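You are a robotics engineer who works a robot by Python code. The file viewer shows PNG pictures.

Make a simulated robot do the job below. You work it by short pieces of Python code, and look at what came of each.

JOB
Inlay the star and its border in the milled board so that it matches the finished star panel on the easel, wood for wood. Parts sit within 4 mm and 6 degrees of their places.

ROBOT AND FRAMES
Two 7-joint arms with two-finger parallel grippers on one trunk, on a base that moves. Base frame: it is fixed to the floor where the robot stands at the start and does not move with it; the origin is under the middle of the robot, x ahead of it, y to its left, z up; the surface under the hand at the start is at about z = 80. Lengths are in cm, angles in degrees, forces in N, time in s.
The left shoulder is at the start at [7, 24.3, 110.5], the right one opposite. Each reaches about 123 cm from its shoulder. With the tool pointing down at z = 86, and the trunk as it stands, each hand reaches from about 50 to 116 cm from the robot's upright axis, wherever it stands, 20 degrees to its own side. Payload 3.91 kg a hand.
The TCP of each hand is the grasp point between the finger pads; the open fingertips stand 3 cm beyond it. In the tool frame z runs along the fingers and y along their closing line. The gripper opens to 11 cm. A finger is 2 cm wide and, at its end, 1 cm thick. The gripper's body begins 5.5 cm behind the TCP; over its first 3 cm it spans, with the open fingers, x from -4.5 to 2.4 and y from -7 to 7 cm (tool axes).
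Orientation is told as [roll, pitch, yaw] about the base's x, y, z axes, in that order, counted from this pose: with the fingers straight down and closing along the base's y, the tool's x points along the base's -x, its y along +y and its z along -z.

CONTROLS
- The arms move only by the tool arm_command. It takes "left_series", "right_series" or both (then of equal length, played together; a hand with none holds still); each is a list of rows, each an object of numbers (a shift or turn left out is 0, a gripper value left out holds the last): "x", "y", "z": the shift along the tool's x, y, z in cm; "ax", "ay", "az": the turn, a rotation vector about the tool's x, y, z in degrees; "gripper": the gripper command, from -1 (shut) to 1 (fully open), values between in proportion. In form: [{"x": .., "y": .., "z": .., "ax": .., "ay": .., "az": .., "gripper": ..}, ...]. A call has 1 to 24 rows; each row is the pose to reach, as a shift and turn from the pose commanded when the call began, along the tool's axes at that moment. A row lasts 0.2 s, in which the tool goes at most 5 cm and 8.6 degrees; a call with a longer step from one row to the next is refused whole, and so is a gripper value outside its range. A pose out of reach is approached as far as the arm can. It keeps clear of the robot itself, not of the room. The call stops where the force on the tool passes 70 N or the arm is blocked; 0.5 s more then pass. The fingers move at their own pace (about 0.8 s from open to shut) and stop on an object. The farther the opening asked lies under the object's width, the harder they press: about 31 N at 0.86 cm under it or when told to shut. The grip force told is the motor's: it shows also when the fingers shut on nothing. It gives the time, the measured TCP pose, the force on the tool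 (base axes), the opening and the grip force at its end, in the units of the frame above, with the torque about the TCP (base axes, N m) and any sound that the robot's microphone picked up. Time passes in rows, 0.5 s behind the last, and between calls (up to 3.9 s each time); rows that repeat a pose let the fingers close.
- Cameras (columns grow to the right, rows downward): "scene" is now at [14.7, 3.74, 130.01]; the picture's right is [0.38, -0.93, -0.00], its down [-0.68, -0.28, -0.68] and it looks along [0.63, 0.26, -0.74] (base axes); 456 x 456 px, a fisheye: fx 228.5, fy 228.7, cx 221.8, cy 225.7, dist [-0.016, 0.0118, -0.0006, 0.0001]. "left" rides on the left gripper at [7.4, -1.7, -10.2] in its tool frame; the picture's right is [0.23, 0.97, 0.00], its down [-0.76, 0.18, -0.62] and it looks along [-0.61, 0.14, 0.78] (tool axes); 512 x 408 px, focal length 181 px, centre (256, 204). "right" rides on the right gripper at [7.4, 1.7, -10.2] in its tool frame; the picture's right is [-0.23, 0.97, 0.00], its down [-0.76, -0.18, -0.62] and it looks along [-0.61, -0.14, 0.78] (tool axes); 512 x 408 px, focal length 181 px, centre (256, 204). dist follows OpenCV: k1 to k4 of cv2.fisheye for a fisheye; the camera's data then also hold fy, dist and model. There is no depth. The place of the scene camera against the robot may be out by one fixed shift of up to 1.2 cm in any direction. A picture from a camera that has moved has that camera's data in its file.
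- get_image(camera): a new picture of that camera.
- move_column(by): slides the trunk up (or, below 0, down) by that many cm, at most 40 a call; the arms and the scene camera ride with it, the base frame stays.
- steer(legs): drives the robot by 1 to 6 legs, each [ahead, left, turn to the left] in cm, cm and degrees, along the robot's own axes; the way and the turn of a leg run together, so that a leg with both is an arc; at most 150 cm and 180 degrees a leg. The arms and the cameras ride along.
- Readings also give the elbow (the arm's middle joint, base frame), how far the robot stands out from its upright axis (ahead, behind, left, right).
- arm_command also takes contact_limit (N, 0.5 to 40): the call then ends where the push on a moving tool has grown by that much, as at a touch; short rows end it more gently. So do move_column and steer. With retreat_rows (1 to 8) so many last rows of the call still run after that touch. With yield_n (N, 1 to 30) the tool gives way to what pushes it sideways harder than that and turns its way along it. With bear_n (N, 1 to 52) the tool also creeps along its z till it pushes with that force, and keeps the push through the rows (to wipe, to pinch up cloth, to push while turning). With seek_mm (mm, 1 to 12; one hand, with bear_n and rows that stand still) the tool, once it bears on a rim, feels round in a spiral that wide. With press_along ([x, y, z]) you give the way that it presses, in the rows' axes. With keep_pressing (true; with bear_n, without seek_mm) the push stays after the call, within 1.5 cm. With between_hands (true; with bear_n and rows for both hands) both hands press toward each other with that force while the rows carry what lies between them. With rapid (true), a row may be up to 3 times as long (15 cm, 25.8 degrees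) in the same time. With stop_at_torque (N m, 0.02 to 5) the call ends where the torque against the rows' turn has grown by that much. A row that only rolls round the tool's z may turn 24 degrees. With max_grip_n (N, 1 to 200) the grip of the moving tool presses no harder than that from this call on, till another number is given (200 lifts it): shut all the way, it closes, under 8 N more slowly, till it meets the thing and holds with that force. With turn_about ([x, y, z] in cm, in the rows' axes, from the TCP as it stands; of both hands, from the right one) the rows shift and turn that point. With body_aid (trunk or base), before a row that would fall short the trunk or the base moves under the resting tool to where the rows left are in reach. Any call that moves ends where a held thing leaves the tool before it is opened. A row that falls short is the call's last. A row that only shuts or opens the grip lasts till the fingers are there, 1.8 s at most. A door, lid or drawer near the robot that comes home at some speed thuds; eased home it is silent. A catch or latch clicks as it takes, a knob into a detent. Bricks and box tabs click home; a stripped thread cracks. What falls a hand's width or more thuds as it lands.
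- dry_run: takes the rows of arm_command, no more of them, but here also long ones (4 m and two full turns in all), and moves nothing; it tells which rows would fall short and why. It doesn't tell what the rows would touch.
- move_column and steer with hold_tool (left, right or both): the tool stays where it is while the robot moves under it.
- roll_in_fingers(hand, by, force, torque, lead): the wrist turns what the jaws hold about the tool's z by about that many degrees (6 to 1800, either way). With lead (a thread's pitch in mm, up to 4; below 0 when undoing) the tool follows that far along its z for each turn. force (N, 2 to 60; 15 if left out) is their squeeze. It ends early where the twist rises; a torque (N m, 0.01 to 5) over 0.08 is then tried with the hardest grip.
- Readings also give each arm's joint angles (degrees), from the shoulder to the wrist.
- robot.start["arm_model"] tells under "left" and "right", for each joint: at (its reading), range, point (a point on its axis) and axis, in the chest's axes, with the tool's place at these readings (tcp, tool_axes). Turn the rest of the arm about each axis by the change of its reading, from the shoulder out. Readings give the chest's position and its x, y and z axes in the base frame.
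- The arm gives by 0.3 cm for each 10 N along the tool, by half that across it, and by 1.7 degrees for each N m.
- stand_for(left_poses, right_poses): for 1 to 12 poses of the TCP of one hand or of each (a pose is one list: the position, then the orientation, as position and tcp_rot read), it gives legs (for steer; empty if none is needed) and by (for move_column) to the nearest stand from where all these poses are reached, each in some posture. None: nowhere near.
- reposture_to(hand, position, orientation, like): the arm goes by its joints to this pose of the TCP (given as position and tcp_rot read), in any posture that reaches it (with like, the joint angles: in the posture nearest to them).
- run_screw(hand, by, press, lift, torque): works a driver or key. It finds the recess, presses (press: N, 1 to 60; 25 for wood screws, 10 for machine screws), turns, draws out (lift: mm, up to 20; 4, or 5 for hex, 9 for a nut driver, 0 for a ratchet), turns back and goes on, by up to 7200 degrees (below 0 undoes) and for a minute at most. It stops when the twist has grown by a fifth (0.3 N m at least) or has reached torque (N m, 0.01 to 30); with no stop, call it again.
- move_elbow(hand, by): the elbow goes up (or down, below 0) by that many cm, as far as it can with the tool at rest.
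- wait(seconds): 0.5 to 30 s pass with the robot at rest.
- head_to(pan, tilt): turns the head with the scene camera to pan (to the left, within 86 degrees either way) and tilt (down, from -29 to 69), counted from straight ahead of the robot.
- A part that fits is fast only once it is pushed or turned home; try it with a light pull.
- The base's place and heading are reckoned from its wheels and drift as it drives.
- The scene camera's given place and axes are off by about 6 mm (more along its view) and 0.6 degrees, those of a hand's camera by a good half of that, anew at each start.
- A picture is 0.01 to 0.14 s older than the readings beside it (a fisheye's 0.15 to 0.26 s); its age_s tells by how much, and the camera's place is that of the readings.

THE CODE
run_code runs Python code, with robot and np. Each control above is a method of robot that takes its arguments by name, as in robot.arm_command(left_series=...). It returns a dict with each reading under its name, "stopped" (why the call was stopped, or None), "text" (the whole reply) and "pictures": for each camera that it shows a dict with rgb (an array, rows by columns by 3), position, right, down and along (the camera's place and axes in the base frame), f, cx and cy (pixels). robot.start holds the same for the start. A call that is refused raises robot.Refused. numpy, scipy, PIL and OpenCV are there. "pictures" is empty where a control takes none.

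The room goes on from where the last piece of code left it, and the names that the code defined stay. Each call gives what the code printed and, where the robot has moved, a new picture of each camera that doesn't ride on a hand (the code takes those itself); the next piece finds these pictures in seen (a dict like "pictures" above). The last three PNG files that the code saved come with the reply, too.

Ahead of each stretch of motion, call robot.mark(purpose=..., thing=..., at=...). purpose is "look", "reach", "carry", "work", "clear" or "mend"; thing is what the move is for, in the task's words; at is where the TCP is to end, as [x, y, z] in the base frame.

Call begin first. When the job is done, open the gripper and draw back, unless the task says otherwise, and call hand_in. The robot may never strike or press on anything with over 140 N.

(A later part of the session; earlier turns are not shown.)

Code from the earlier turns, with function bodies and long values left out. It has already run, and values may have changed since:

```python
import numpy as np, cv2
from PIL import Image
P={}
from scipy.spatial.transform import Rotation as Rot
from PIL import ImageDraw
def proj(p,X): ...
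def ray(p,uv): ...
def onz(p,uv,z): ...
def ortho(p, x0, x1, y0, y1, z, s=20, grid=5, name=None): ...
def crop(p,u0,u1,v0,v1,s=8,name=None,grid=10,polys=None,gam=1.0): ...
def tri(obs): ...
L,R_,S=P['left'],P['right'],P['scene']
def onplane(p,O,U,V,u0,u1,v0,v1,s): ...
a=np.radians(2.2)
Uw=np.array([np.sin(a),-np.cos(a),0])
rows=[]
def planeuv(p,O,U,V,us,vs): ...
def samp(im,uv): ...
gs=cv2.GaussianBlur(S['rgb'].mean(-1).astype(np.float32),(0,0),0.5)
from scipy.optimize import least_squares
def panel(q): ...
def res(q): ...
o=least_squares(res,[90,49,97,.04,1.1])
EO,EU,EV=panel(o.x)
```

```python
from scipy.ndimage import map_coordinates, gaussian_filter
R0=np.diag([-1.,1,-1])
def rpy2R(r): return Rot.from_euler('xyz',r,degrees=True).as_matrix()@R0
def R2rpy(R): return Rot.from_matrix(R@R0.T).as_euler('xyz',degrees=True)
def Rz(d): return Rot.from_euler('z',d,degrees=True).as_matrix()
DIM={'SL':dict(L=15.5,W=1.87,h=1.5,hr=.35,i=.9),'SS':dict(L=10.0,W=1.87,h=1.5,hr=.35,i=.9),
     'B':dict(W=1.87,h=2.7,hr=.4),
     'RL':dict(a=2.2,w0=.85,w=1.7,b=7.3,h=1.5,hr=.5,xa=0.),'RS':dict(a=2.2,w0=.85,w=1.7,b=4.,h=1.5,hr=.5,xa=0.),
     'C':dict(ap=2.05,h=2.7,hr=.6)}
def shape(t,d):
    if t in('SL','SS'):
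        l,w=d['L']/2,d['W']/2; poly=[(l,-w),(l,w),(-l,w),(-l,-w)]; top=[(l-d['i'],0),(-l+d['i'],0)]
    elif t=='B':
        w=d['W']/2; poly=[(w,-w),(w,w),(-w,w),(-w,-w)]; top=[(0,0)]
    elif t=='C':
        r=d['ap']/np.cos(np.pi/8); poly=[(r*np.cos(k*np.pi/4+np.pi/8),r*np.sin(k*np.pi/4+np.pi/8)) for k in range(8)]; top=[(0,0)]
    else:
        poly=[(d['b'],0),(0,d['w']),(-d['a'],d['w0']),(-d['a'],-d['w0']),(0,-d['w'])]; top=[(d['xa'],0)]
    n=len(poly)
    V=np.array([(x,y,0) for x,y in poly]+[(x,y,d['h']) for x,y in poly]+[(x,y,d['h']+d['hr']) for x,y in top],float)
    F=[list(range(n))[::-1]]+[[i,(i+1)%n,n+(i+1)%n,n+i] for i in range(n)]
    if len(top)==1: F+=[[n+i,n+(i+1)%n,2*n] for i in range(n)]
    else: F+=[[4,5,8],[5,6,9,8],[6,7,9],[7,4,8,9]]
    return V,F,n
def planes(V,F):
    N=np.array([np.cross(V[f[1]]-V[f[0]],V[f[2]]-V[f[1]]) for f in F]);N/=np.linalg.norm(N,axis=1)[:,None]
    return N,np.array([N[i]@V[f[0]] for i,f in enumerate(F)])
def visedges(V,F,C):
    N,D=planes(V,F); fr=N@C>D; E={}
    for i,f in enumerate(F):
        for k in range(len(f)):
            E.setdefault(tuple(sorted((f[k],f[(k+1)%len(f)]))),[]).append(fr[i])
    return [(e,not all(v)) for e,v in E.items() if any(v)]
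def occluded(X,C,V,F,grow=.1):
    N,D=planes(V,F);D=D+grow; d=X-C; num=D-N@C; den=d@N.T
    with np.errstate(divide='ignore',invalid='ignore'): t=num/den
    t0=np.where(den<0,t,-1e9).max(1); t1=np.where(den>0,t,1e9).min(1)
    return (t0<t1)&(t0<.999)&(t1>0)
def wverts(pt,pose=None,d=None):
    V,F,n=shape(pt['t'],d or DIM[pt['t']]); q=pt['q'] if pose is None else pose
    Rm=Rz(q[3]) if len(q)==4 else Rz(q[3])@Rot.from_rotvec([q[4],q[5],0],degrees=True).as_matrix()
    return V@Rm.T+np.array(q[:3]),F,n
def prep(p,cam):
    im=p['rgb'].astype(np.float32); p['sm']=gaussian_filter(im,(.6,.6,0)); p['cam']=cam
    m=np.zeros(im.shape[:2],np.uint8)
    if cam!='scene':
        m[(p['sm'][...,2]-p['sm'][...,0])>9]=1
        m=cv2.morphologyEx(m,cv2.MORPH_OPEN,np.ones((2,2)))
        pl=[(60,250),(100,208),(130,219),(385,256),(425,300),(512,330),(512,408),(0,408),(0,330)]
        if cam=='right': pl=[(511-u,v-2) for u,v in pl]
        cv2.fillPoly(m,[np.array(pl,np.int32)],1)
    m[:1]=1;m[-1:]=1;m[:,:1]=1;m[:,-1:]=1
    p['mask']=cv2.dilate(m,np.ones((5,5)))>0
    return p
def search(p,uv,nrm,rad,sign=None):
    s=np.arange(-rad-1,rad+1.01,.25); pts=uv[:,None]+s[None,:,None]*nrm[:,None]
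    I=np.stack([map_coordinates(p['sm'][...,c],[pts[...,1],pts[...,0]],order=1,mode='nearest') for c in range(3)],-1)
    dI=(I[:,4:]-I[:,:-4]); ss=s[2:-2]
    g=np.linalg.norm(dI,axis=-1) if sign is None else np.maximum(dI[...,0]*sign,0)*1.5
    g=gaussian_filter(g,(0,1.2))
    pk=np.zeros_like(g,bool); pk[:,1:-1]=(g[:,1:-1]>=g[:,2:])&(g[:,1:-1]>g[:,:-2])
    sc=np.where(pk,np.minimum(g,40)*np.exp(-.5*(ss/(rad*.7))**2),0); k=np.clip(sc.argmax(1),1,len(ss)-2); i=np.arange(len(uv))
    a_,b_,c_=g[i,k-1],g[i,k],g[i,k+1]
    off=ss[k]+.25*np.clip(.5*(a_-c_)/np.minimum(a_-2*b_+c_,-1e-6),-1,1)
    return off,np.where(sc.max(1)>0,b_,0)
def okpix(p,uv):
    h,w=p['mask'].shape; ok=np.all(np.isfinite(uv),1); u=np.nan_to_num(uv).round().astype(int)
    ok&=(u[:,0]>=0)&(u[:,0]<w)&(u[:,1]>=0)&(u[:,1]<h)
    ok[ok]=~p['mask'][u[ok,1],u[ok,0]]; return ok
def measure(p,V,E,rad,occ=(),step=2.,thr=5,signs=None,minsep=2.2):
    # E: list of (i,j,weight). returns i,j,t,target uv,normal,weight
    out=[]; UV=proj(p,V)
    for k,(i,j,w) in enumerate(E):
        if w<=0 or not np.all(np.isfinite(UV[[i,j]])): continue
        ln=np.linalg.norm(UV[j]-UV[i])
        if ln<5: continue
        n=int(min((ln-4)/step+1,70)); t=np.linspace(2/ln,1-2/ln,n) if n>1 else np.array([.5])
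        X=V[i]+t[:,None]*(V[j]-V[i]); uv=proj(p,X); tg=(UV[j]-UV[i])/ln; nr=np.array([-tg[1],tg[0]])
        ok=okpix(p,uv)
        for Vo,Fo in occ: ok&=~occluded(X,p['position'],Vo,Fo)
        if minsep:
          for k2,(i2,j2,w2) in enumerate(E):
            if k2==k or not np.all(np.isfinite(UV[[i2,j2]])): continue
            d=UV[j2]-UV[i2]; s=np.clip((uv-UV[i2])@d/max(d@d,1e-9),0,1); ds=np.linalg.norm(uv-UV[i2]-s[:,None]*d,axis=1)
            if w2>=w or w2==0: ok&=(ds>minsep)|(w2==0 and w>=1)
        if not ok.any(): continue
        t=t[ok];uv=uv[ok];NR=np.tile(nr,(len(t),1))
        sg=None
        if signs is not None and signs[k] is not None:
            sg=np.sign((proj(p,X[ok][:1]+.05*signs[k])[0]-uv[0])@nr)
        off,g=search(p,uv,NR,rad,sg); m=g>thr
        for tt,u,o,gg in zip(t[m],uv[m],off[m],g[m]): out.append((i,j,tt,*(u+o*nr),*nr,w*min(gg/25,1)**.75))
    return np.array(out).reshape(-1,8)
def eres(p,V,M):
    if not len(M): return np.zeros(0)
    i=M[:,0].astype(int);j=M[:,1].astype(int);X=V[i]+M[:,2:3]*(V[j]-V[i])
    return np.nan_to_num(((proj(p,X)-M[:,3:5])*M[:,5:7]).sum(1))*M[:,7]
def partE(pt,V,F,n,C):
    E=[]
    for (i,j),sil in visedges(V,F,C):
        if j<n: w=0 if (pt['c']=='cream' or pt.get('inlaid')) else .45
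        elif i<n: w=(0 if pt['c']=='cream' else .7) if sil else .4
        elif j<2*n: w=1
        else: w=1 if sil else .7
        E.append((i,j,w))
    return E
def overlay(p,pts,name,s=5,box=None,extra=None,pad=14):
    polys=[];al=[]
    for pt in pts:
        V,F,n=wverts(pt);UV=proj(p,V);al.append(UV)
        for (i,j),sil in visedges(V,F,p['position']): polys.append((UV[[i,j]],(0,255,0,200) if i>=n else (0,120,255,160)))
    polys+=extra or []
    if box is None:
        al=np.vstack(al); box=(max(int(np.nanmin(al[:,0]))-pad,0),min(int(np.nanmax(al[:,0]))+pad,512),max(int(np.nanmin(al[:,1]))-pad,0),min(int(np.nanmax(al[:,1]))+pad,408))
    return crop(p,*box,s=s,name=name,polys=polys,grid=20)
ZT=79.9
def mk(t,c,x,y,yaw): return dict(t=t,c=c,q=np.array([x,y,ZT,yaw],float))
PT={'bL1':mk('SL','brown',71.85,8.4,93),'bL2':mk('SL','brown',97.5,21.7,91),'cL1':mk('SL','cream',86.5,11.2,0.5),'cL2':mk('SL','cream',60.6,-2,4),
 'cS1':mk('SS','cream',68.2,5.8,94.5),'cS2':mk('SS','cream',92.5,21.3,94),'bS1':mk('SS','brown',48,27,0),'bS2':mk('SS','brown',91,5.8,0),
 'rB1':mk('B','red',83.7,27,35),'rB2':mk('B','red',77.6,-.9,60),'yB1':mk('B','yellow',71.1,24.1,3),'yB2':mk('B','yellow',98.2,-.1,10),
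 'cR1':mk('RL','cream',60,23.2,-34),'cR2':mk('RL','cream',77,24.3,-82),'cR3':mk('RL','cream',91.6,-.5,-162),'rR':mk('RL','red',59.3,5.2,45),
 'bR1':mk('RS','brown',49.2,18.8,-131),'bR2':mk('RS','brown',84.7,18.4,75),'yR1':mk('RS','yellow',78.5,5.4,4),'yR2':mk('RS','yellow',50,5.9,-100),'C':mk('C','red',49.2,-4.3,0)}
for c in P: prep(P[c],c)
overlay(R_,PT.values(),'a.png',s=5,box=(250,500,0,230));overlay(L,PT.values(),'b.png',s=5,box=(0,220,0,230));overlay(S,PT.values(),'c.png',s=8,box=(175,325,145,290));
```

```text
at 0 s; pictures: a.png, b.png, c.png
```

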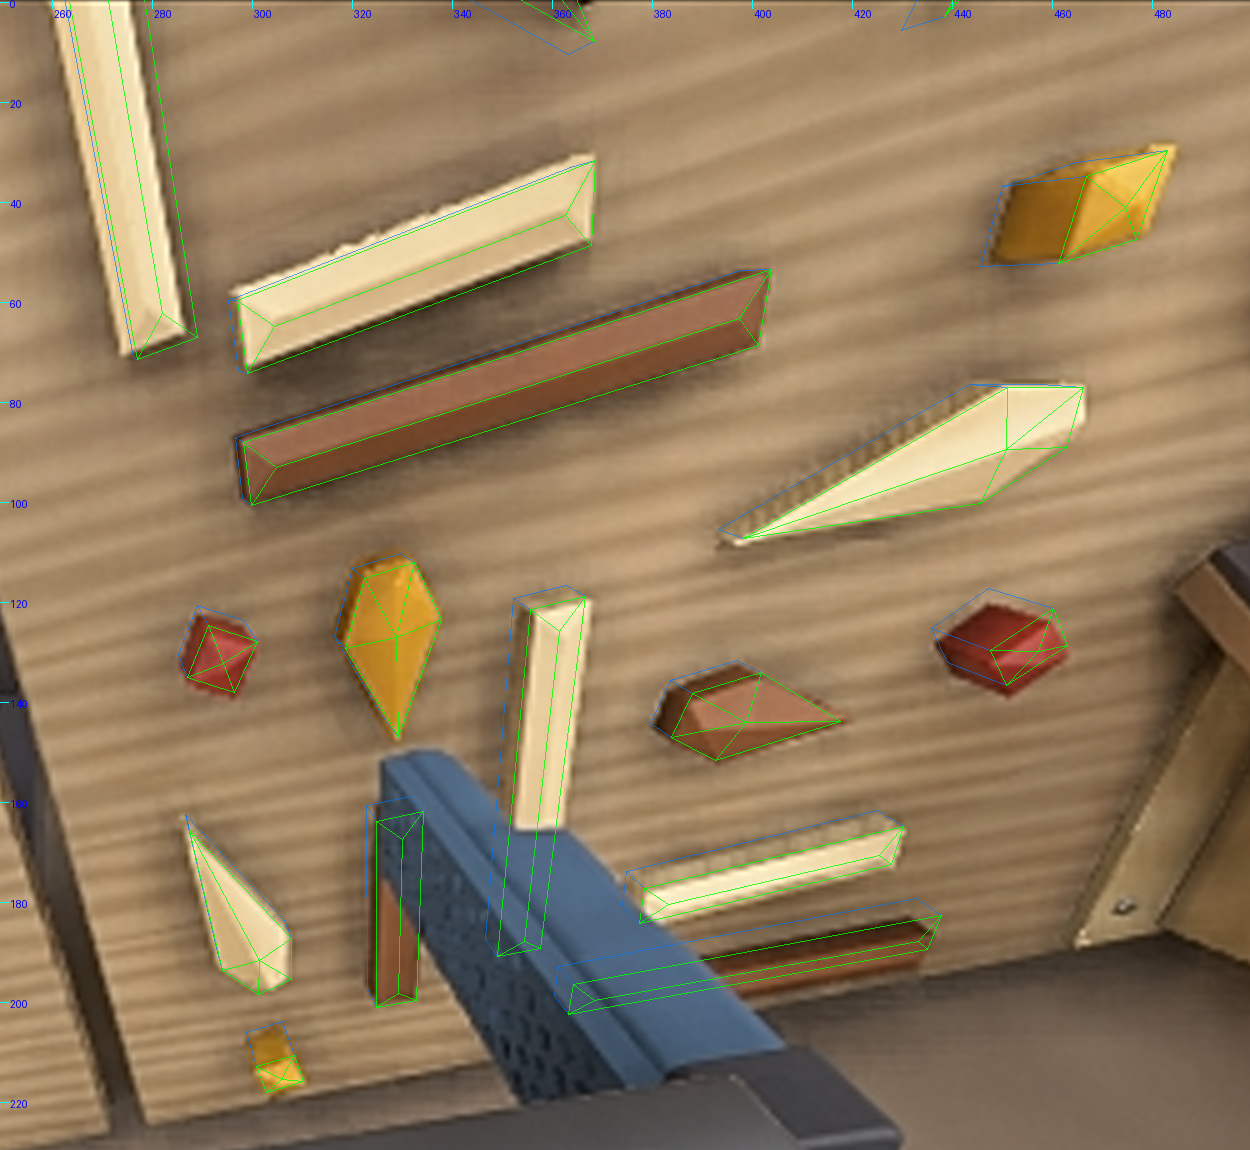

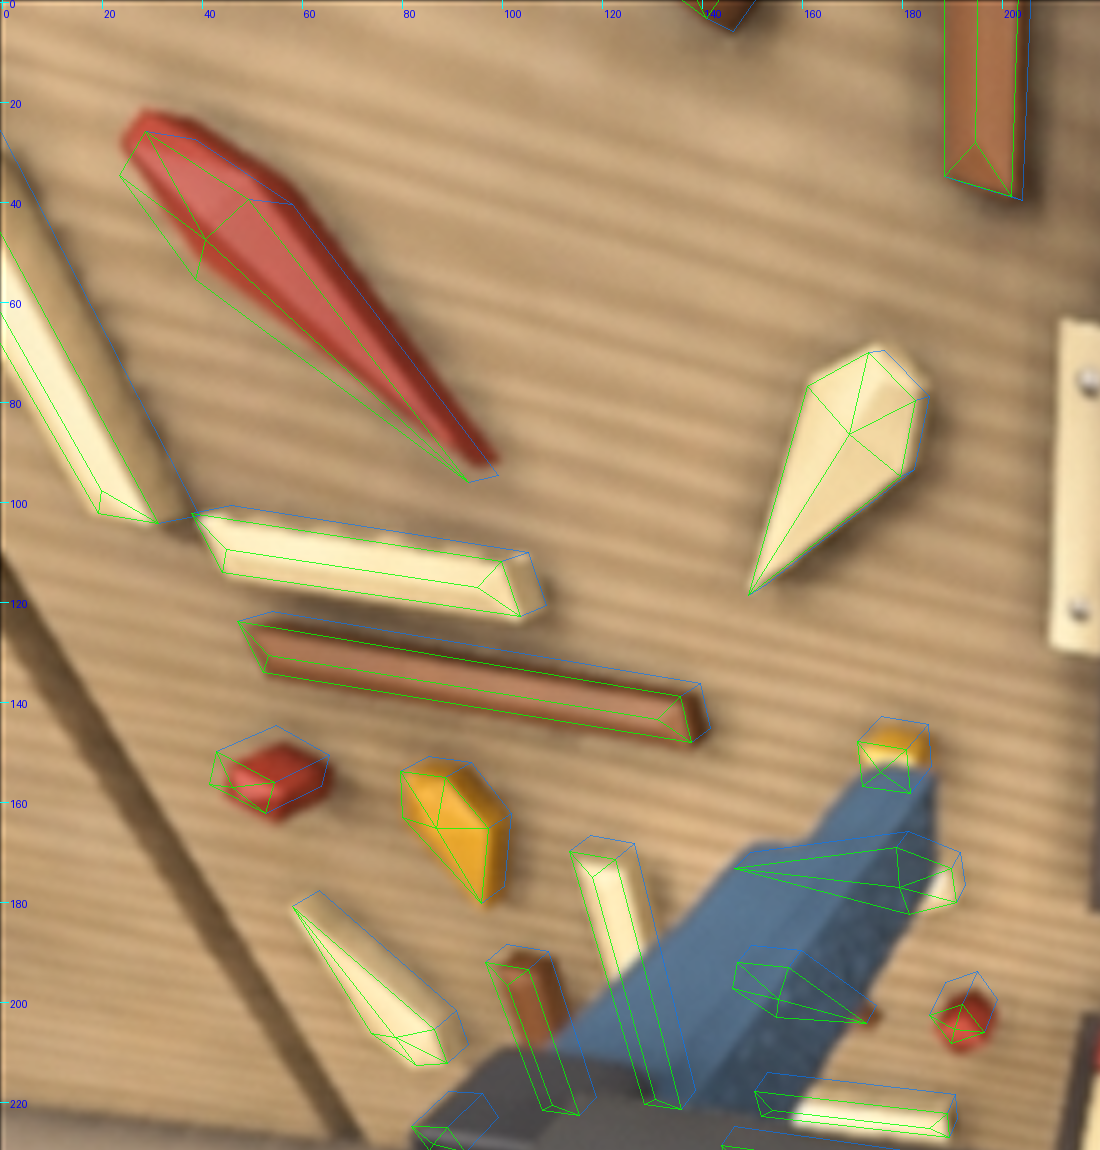

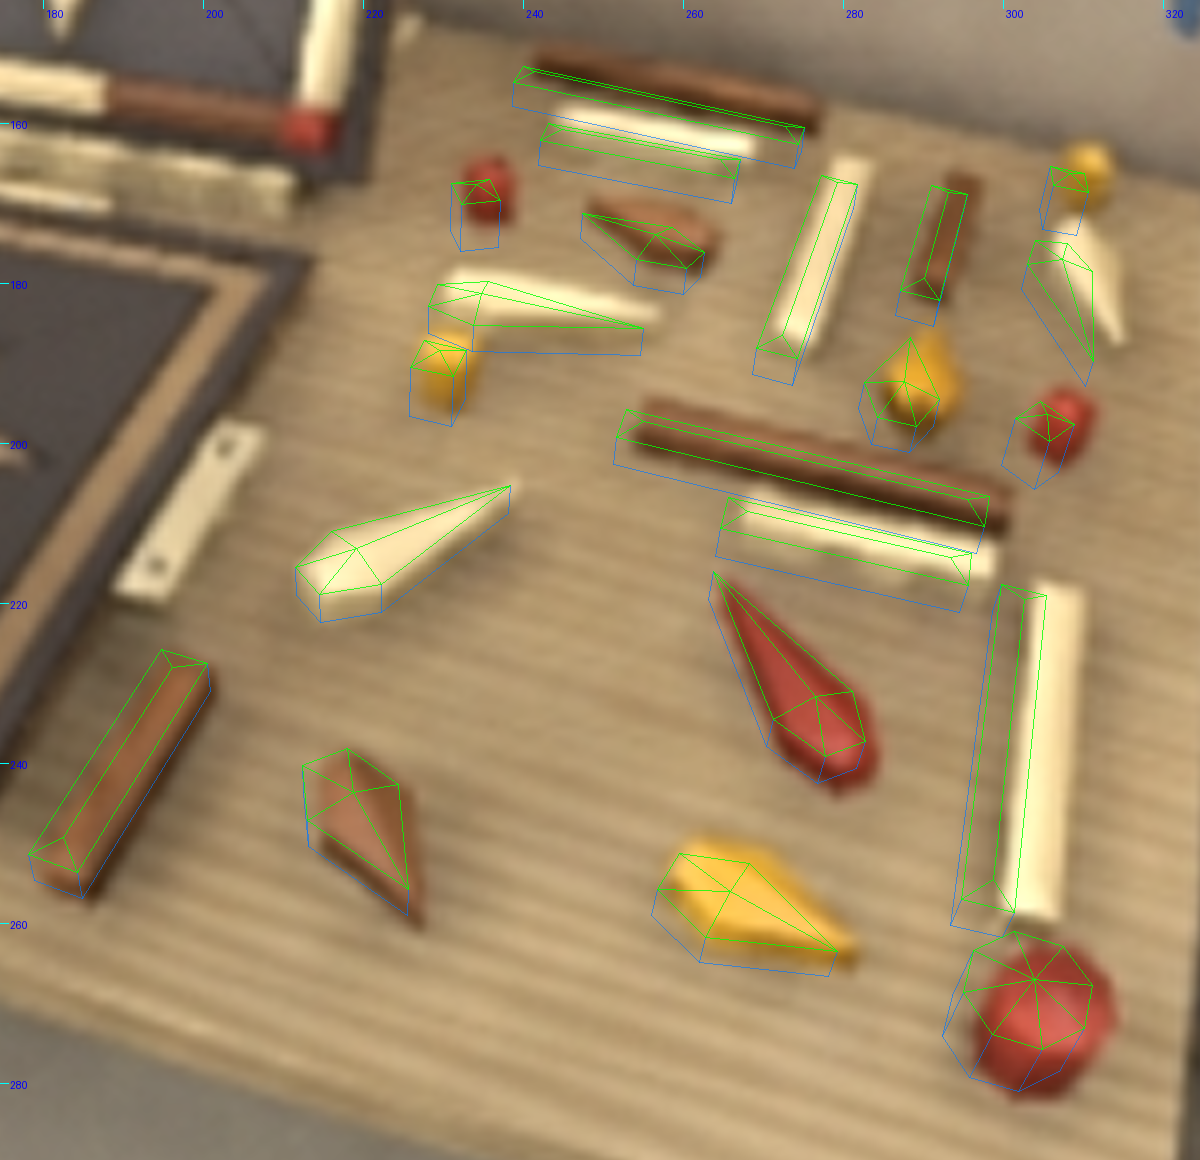

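```python
PAR={};PRI={}
def setp(k,v,sig): PAR[k]=np.array(v,float); PRI[k]=(np.array(v,float),np.broadcast_to(np.array(sig,float),np.shape(v)).copy())
setp('cam_left',[0]*6,[.25]*3+[.3]*3);setp('cam_right',[0]*6,[.25]*3+[.3]*3);setp('cam_scene',[0]*6,[.8]*3+[.6]*3)
setp('zt',[80.0],.5)
setp('board',[59.9,48.3,81.5,2.3],[3,3,1,3])
setp('bdim',[.4,16.4,15.1,12.9,12.1,8.6,4.7,22.5],[.3,1,1,1,1,1,1,1])
setp('dS',[15.5,10.,1.87,1.4,.35,.9],[.5,.5,.2,.3,.2,.2]);setp('dB',[1.87,2.6,.4],[.2,.4,.2])
setp('dR',[2.2,.85,1.7,7.3,4.,1.4,.5,0,0],[.3,.2,.2,.5,.5,.3,.2,.5,.5]);setp('dC',[2.05,2.6,.6],[.3,.5,.3])
DK={'SL':'dS','SS':'dS','B':'dB','RL':'dR','RS':'dR','C':'dC'}
def dims(t,A):
    v=A[DK[t]]
    if t in('SL','SS'): return dict(L=v[0] if t=='SL' else v[1],W=v[2],h=v[3],hr=v[4],i=v[5])
    if t=='B': return dict(W=v[0],h=v[1],hr=v[2])
    if t=='C': return dict(ap=v[0],h=v[1],hr=v[2])
    return dict(a=v[0],w0=v[1],w=v[2],b=v[3] if t=='RL' else v[4],h=v[5],hr=v[6],xa=v[7] if t=='RL' else v[8])
PT['bL2']['q'][0]=98.3
for k,pt in PT.items(): setp(k+'@t',pt['q'][[0,1,3]],[2,2,15]); pt['at']='t'
PICS=[]
def addpic(p,cam,tcp=None):
    prep(p,cam); p['id']=len(PICS); p['state']={k:pt['at'] for k,pt in PT.items()}; p['tcp']=tcp; PICS.append(p)
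    setp(f'pic{p["id"]}',[0]*6,[.03]*3+[.06]*3); return p
def camof(p,A=PAR):
    c=A['cam_'+p['cam']]+A[f'pic{p["id"]}']; M=np.stack([p['right'],p['down'],p['along']],1)
    q=dict(p); q['position']=p['position']+M@c[:3]; M=M@Rot.from_rotvec(c[3:6],degrees=True).as_matrix()
    q['right'],q['down'],q['along']=M.T; return q
def boardV(A=PAR):
    b=A['board'];d,Ro,G2,G1,rL,rS,rV,av=A['bdim']
    sq=lambda h:[(h,-h),(h,h),(-h,h),(-h,-h)]
    st=[]
    for k in range(4):
        for r,an in((rL,0),(rV,av),(rS,45),(rV,90-av)): st.append((r*np.cos(np.radians(90*k+an)),r*np.sin(np.radians(90*k+an))))
    Q=np.array(sq(Ro)+sq(G2)+sq(G1)+st); V=np.r_[np.c_[Q,np.zeros(28)],np.c_[Q,np.full(28,-d)]]
    return V@Rz(b[3]).T+b[:3]
def boardE(C):
    V=boardV();E=[];sg=[]
    for s,n,inward in((0,4,0),(4,4,1),(8,4,0),(12,16,1)):
        for k in range(n):
            i,j=s+k,s+(k+1)%n; t=V[j]-V[i]; nr=np.array([t[1],-t[0],0]);nr/=np.linalg.norm(nr); nr*=-1 if inward else 1  # towards the bright side
            facing=(C-V[i])@nr>0
            if s==0:
                if not facing: E.append((i,j,.5));sg.append(nr)
            elif facing: E.append((i+28,j+28,.6));sg.append(nr)
            else: E.append((i,j,1));sg.append(nr)
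    return E,sg
def partpose(k,at,p=None,A=PAR):
    v=A[f'{k}@{at}']
    if at[0]=='t': return Rz(v[2]),np.array([v[0],v[1],A['zt'][0]])
    if at[0]=='b':
        b=A['board']; return Rz(b[3]+v[2]),b[:3]+Rz(b[3])@np.array([v[0],v[1],-A['bdim'][0]])
    # in hand: pose in the tool frame (rotation: small tilt, times nominal)
    Rt,pt_=p['tcp']; Rm=Rot.from_rotvec(v[3:6],degrees=True).as_matrix()@HN[f'{k}@{at}']
    if 'id' in p:
        c=A[f'pic{p["id"]}'];M=np.stack([p['right'],p['down'],p['along']],1); dR=M@Rot.from_rotvec(c[3:6],degrees=True).as_matrix()@M.T
        pt_=p['position']+M@c[:3]+dR@(pt_-p['position']); Rt=dR@Rt
    return Rt@Rm,pt_+Rt@v[:3]
HN={}
def objV(k,p,A=PAR,at=None):
    if k=='board': return boardV(A),None,None
    V,F,n=shape(PT[k]['t'],dims(PT[k]['t'],A)); Rm,t=partpose(k,at or p['state'][k],p,A); return V@Rm.T+t,F,n
def deps(k,p):
    d=['cam_'+p['cam'],f'pic{p["id"]}']
    if k=='board': return d+['board','bdim']
    at=p['state'][k]; return d+[f'{k}@{at}',DK[PT[k]['t']]]+{'t':['zt'],'b':['board','bdim'],'h':[]}[at[0]]
OBS={}
def observe(p,k,rad):
    q=camof(p);V,F,n=objV(k,p); UV=proj(q,V)
    if np.all(~np.isfinite(UV)) or (k!='board' and not okpix(q,np.r_[UV,proj(q,V.mean(0))[None]]).any()): OBS.pop((p['id'],k),None); return
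    occ=[]
    for k2 in PT:
        if k2==k: continue
        V2,F2,_=objV(k2,p)
        if k=='board' and p['state'][k2][0]=='t': continue
        if k=='board' or np.linalg.norm(V2.mean(0)-V.mean(0))<18 or p['state'][k2][0]=='h': occ.append((V2,F2))
    if k=='board':
        E,sg=boardE(q['position']); 
        occ=[(Vo.mean(0)+(Vo-Vo.mean(0))*1.0,Fo) for Vo,Fo in occ]
        M=measure(q,V,E,rad,(),step=3,thr=12,signs=sg,minsep=0)
        if len(M):
            X=V[M[:,0].astype(int)]+M[:,2:3]*(V[M[:,1].astype(int)]-V[M[:,0].astype(int)]);ok=np.ones(len(M),bool)
            for Vo,Fo in occ: ok&=~occluded(X,q['position'],Vo,Fo,grow=.45)
            i=M[:,0].astype(int)%28;j=M[:,1].astype(int)%28
            tip=np.where(i%2==0,M[:,2],1-M[:,2]); ok&=~((i>=12)&(tip<.25))
            M=M[ok]
    else: M=measure(q,V,partE(dict(PT[k],inlaid=p['state'][k][0]=='b'),V,F,n,q['position']),rad,occ,minsep=2.2 if p['cam']!='left' else 2.8)
    if len(M)>3: OBS[(p['id'],k)]=M
    else: OBS.pop((p['id'],k),None)
def solve(keys,free=None,it=3,c=.5):
    keys=[k for k in keys if k in OBS]
    bl=sorted({d for i,k in keys for d in deps(k,PICS[i]) if free is None or free(d)}); ix={};n=0
    for b in bl: ix[b]=slice(n,n+len(PAR[b]));n+=len(PAR[b])
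    for _ in range(it):
        H=np.zeros((n,n));g=np.zeros(n)
        for b in bl:
            w=1/PRI[b][1]**2; H[ix[b],ix[b]]+=np.diag(w); g[ix[b]]+=w*(PAR[b]-PRI[b][0])
        for i,k in keys:
            p=PICS[i];M=OBS[(i,k)]; f=lambda:eres(camof(p),objV(k,p)[0],M); r=f(); J=[];id_=[]
            for b in deps(k,p):
                if b not in ix: continue
                for m in range(len(PAR[b])):
                    PAR[b][m]+=1e-3; J.append((f()-r)/1e-3); PAR[b][m]-=1e-3; id_.append(ix[b].start+m)
            if not J: continue
            J=np.array(J).T; w=1/(1+(r/c)**2)/.7**2; id_=np.array(id_)
            H[np.ix_(id_,id_)]+=J.T@(J*w[:,None]); g[id_]+=J.T@(w*r)
        d=-np.linalg.solve(H,g)
        for b in bl: PAR[b]+=d[ix[b]]
    Cv=np.sqrt(np.diag(np.linalg.inv(H))); return {b:Cv[ix[b]] for b in bl}
def rms(i,k):
    M=OBS[(i,k)];r=eres(camof(PICS[i]),objV(k,PICS[i])[0],M);return round(float(np.median(np.abs(r))*1.48),2),len(r)
def ov(p,keys,name,s=5,box=None,pad=14,pts=False):
    q=camof(p);polys=[];al=[]
    for k in keys:
        V,F,n=objV(k,p);UV=proj(q,V)
        if k=='board': polys+=[(proj(q,V[i]+np.linspace(0,1,12)[:,None]*(V[j]-V[i])),(255,0,255,170) if i<28 else (0,200,255,170)) for i,j,w in boardE(q['position'])[0]]
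        else:
            al.append(UV); polys+=[(UV[[i,j]],(0,255,0,190) if i>=n else (0,120,255,160)) for (i,j),sil in visedges(V,F,q['position'])]
        if pts and (p['id'],k) in OBS: polys+=[([m[3:5]],(255,255,0,200)) for m in OBS[(p['id'],k)]]
    if box is None:
        al=np.vstack(al); box=(max(int(np.nanmin(al[:,0]))-pad,0),min(int(np.nanmax(al[:,0]))+pad,512),max(int(np.nanmin(al[:,1]))-pad,0),min(int(np.nanmax(al[:,1]))+pad,408))
    return crop(p,*box,s=s,name=name,polys=polys,grid=20)
for c in('left','right','scene'): addpic(P[c],c)
import time;t0=time.time()
PAR['rR@t'][:2]=[59.0,5.3];PAR['cL2@t'][1]=-2.2
for rad in(4,3,2,2):
    for p in PICS[:2]:
        for k in list(PT)+['board']:
            if k=='board' and p['cam']=='right': continue
            observe(p,k,rad)
    sd=solve([k for k in OBS if k[0]<2],it=2)
print(time.time()-t0)
for k in PAR:
    if k in sd and not k.startswith('pic'): print(k,PAR[k],sd[k])
print({k:rms(*k) for k in OBS})
ov(R_,PT,'a.png',s=5,box=(250,500,0,230));ov(L,PT,'b.png',s=5,box=(0,220,0,230));ov(L,['board'],'c.png',s=5,box=(200,480,0,230));
```

```text
7.563992023468018
cam_left [-0.01 -0.12 -0.11 -0.01 -0.2  -0.18] [0.22 0.19 0.18 0.12 0.16 0.17]
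cam_right [ 0.11  0.08  0.09 -0.11 -0.19  0.07] [0.21 0.2  0.18 0.22 0.22 0.21]
zt [80.14] [0.29]
board [59.68 47.84 81.25  2.39] [0.25 0.34 0.77 0.21]
bdim [ 0.36 16.37 14.88 12.93 11.63  8.77  4.61 22.44] [0.06 0.36 0.32 0.28 0.33 0.26 0.11 0.41]
dS [15.46  9.91  1.91  1.45  0.38  0.88] [0.13 0.09 0.02 0.05 0.05 0.13]
dB [1.89 2.59 0.43] [0.03 0.08 0.14]
dR [ 2.35  0.7   1.7   7.53  4.23  1.41  0.78 -0.23 -0.15] [0.09 0.05 0.02 0.14 0.18 0.05 0.08 0.38 0.32]
bL1@t [72.02  8.25 92.49] [0.2  0.2  0.24]
bL2@t [98.57 21.7  91.13] [0.35 2.   1.04]
cL1@t [86.8  11.21  0.29] [0.27 0.21 0.55]
cL2@t [60.58 -2.44  4.02] [0.2  0.22 0.36]
cS1@t [68.2   5.69 94.42] [0.19 0.2  0.28]
cS2@t [92.75 21.15 95.06] [0.3  0.27 0.77]
bS1@t [47.9  26.76  0.85] [0.21 0.2  1.19]
bS2@t [90.97  5.8  -1.64] [0.33 0.22 0.98]
rB1@t [84.37 26.98 38.52] [0.26 0.24 4.37]
rB2@t [78.   -0.97 59.38] [0.23 0.23 5.72]
yB1@t [71.3  24.07  4.21] [0.2  0.22 2.64]
yB2@t [98.06 -0.35 11.39] [ 1.72  0.47 12.9 ]
cR1@t [ 59.63  23.18 -34.26] [0.19 0.19 0.48]
cR2@t [ 77.1   24.02 -80.58] [0.22 0.23 0.46]
cR3@t [  91.42   -0.78 -161.75] [0.32 0.25 0.85]
rR@t [58.63  5.29 44.65] [0.19 0.21 0.43]
bR2@t [85.02 18.21 76.34] [0.26 0.23 1.42]
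yR1@t [78.5   5.24  3.48] [0.24 0.2  0.99]
{(0, 'bL1'): (0.08, 161), (0, 'cL1'): (0.21, 15), (0, 'cL2'): (0.13, 48), (0, 'cS1'): (0.27, 79), (0, 'cS2'): (0.12, 12), (0, 'bS1'): (0.18, 57), (0, 'bS2'): (0.15, 15), (0, 'rB2'): (0.13, 18), (0, 'yB1'): (0.19, 5), (0, 'cR1'): (0.25, 59), (0, 'cR3'): (0.16, 25), (0, 'rR'): (0.12, 145), (0, 'yR1'): (0.26, 28), (0, 'board'): (0.11, 704), (1, 'bL1'): (0.27, 157), (1, 'bL2'): (0.14, 53), (1, 'cL1'): (0.2, 56), (1, 'cL2'): (0.22, 99), (1, 'cS1'): (0.21, 110), (1, 'cS2'): (0.17, 44), (1, 'bS2'): (0.19, 18), (1, 'rB1'): (0.11, 26), (1, 'rB2'): (0.1, 12), (1, 'yB1'): (0.16, 46), (1, 'yB2'): (0.17, 4), (1, 'cR2'): (0.19, 85), (1, 'cR3'): (0.18, 35), (1, 'bR2'): (0.25, 36), (1, 'yR1'): (0.17, 44)}
at 0 s; pictures: a.png, b.png, c.png
```

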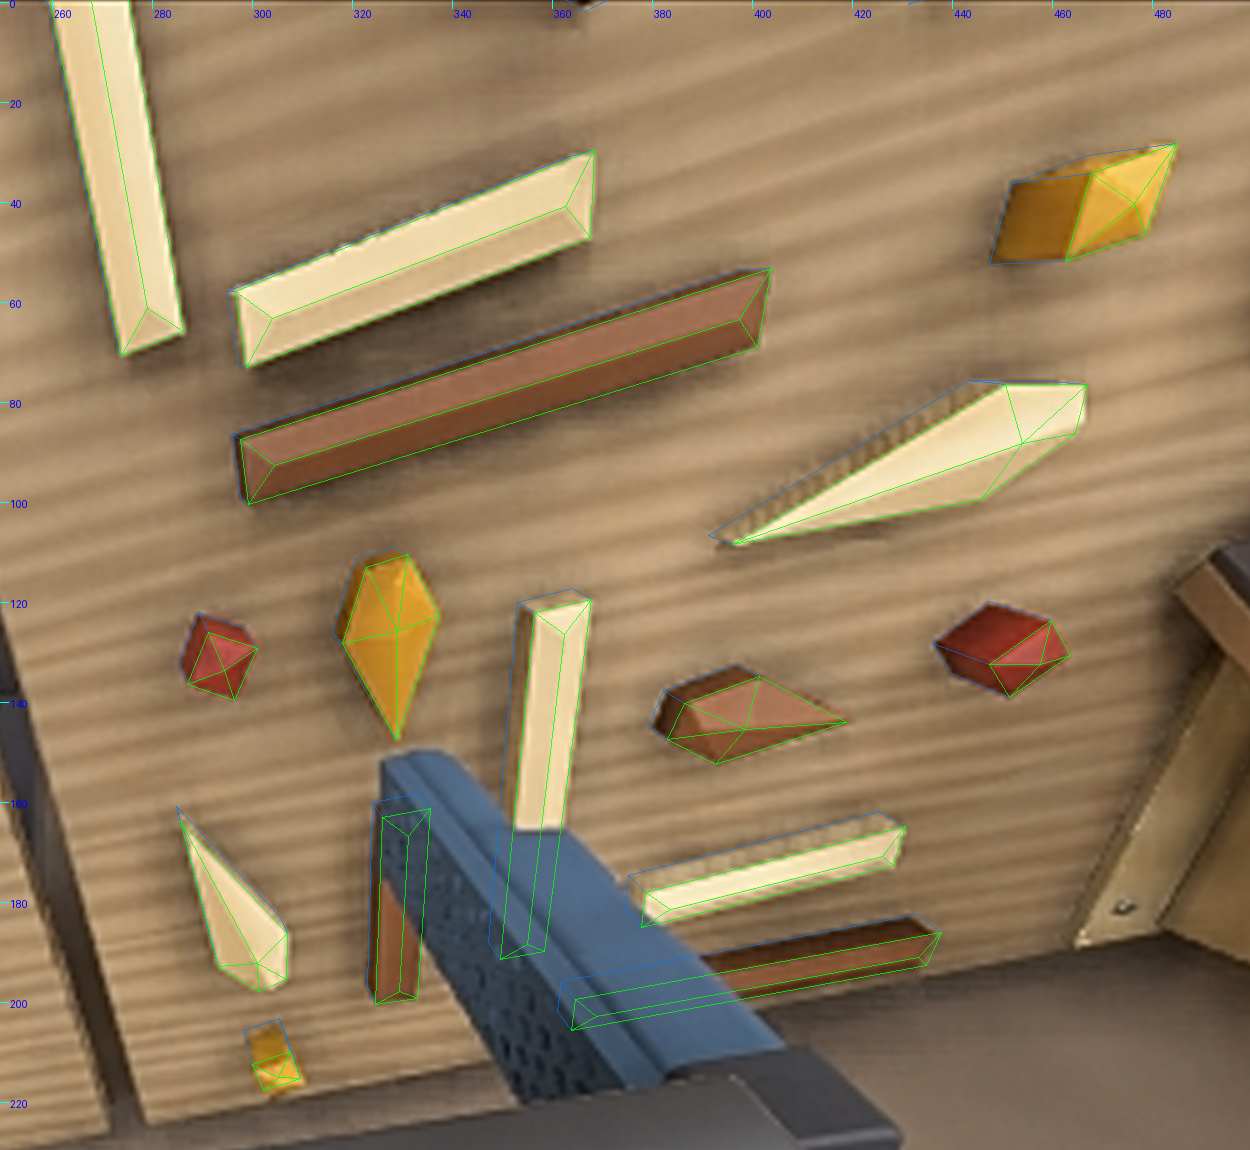

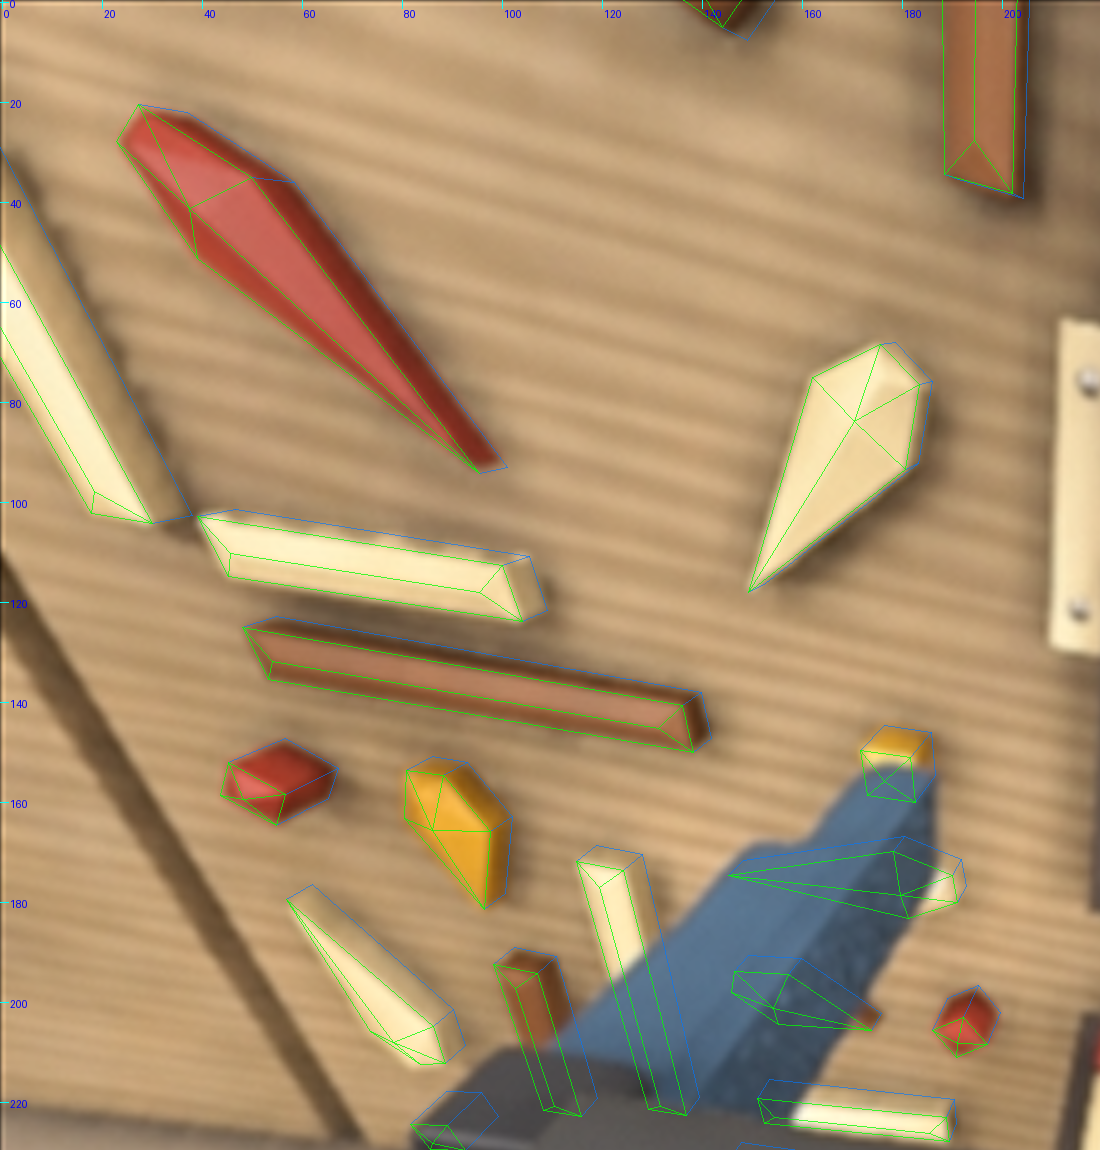

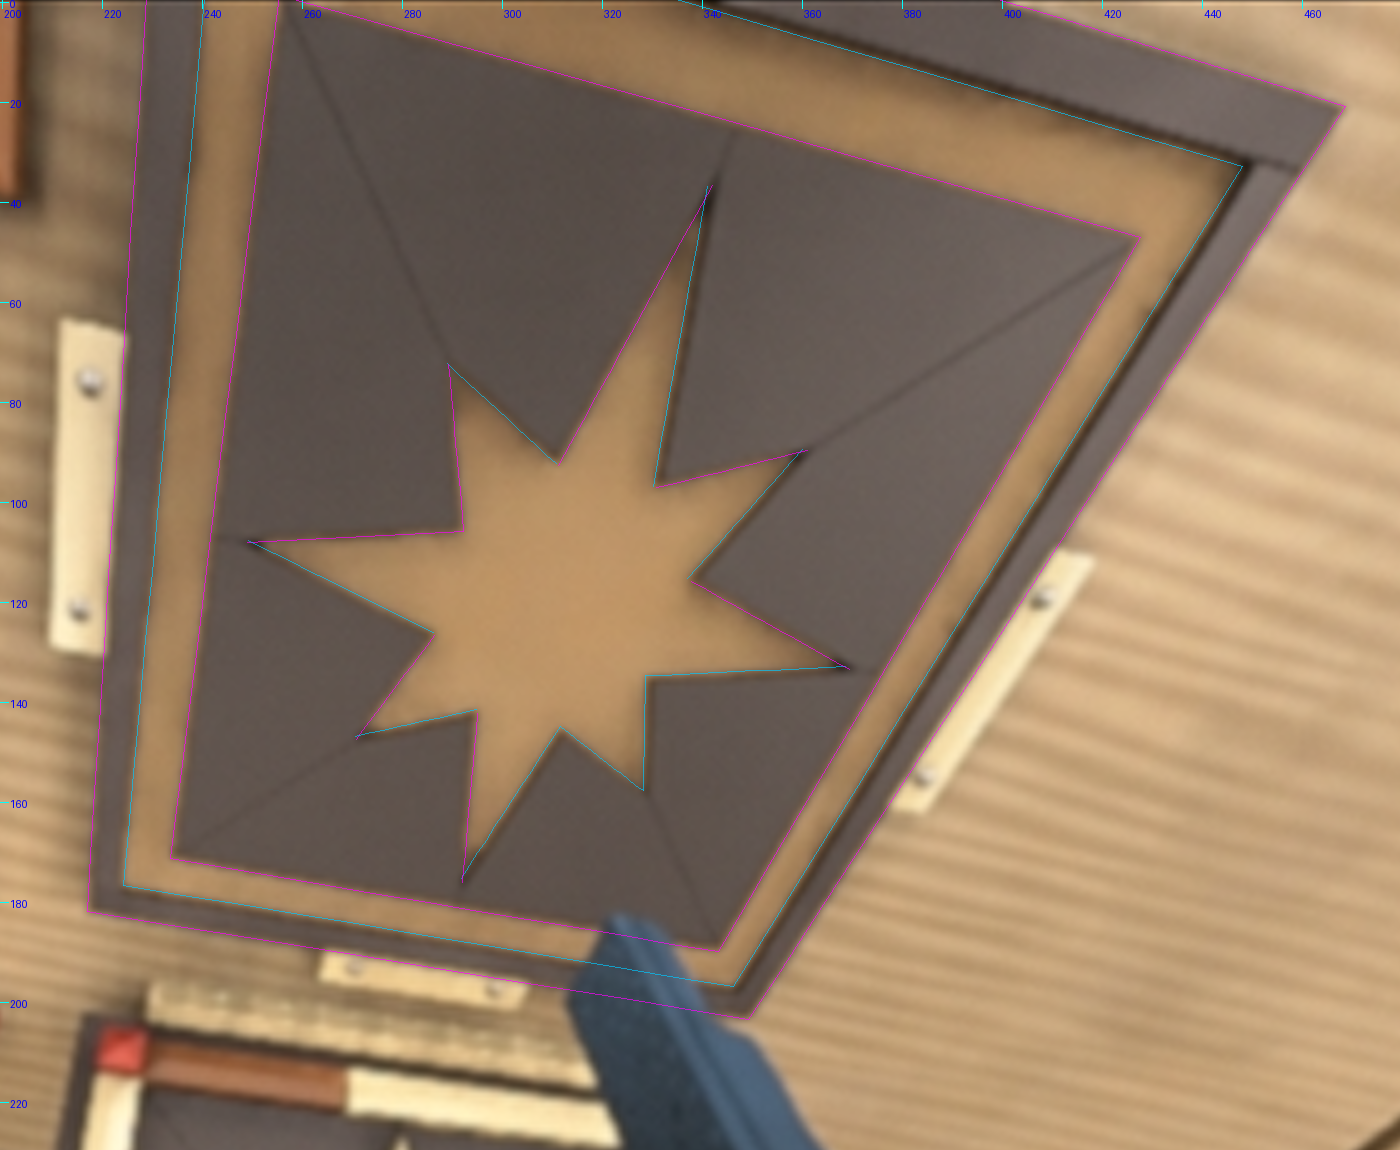

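```python
def tcpof(r,h='left'): return rpy2R(r[h+'_tcp_rot']),np.array(r[h+'_position'],float)
L['tcp']=tcpof(robot.start);R_['tcp']=tcpof(robot.start,'right')
def totool(p,uv,ax,val):
    q=camof(p);Rt,t=p['tcp'];C=Rt.T@(q['position']-t);d=ray(q,uv)@Rt
    return C+d*((val-C[ax])/d[...,ax])[...,None]
print('cam in tool',L['tcp'][0].T@(L['position']-L['tcp'][1]))
print(totool(R_,np.array([(326,151.5),(332,149.5),(338.5,149.5),(352,165.5),(362.5,165.5),(406,209),(375,215),(384,213)]),0,1.0))
print(totool(R_,np.array([(326,151.5),(326,175),(353,219)]),1,5.5))
print('rail',totool(R_,np.array([(398,215.5),(438,262),(124,256),(95,302),(410,209),(430,226),(424,241)]),0,2.4))
# scene calibration
for rad in(4,3,2):
    for k in list(PT)+['board']: observe(S,k,rad)
    sd=solve([k for k in OBS if k[0]==2],free=lambda b:b=='cam_scene' or (rad<4 and b in('C@t','yR2@t','bR1@t')),it=3)
    if rad==4: PAR['C@t'][:2]=[48.9,-4.4];PAR['yR2@t'][:2]=[49.9,6.0];PAR['bR1@t'][:2]=[48.9,18.7]
print(PAR['cam_scene'],PAR['C@t'],PAR['yR2@t'],PAR['bR1@t'])
ov(S,list(PT)+['board'],'a.png',s=6,box=(85,325,145,290))
Sq=camof(S)
I=Image.fromarray(onplane(Sq,[73.63-2.4,-7,105.74],[0,-1,0],[0,0,1],-12,12,-5,28,30));D=ImageDraw.Draw(I,'RGBA')
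for u in range(-12,13,2): D.line([(u+12)*30,0,(u+12)*30,990],fill=(0,255,255,70));D.text(((u+12)*30,0),str(u),fill='blue')
for v in range(-4,28,2): D.line([0,(28-v)*30,720,(28-v)*30],fill=(0,255,255,70));D.text((0,(28-v)*30),str(v),fill='blue')
I.save('b.png')
crop(S,310,400,50,170,s=8,name='c.png');
```

```text
cam in tool [  7.16  -1.52 -10.22]
[[ 1.    5.56  2.26]
 [ 1.    6.01  2.37]
 [ 1.    6.39  2.15]
 [ 1.    6.33 -0.3 ]
 [ 1.    6.83 -0.52]
 [ 1.    6.83 -4.48]
 [ 1.    5.59 -4.54]
 [ 1.    5.97 -4.51]]
[[ 1.1   5.5   2.05]
 [-0.82  5.5   2.03]
 [-0.77  5.5  -2.94]]
rail [[ 2.4   5.35 -6.01]
 [ 2.4   5.3  -7.68]
 [ 2.4  -4.7  -5.89]
 [ 2.4  -4.62 -7.66]
 [ 2.4   5.81 -5.82]
 [ 2.4   5.87 -6.59]
 [ 2.4   5.41 -7.05]]
[-0.13 -0.29  1.63 -0.32 -0.15  0.05] [49.06 -4.31  6.5 ] [ 50.24   7.1  -97.48] [  49.02   18.47 -134.54]
at 0 s; pictures: a.png, b.png, c.png
```

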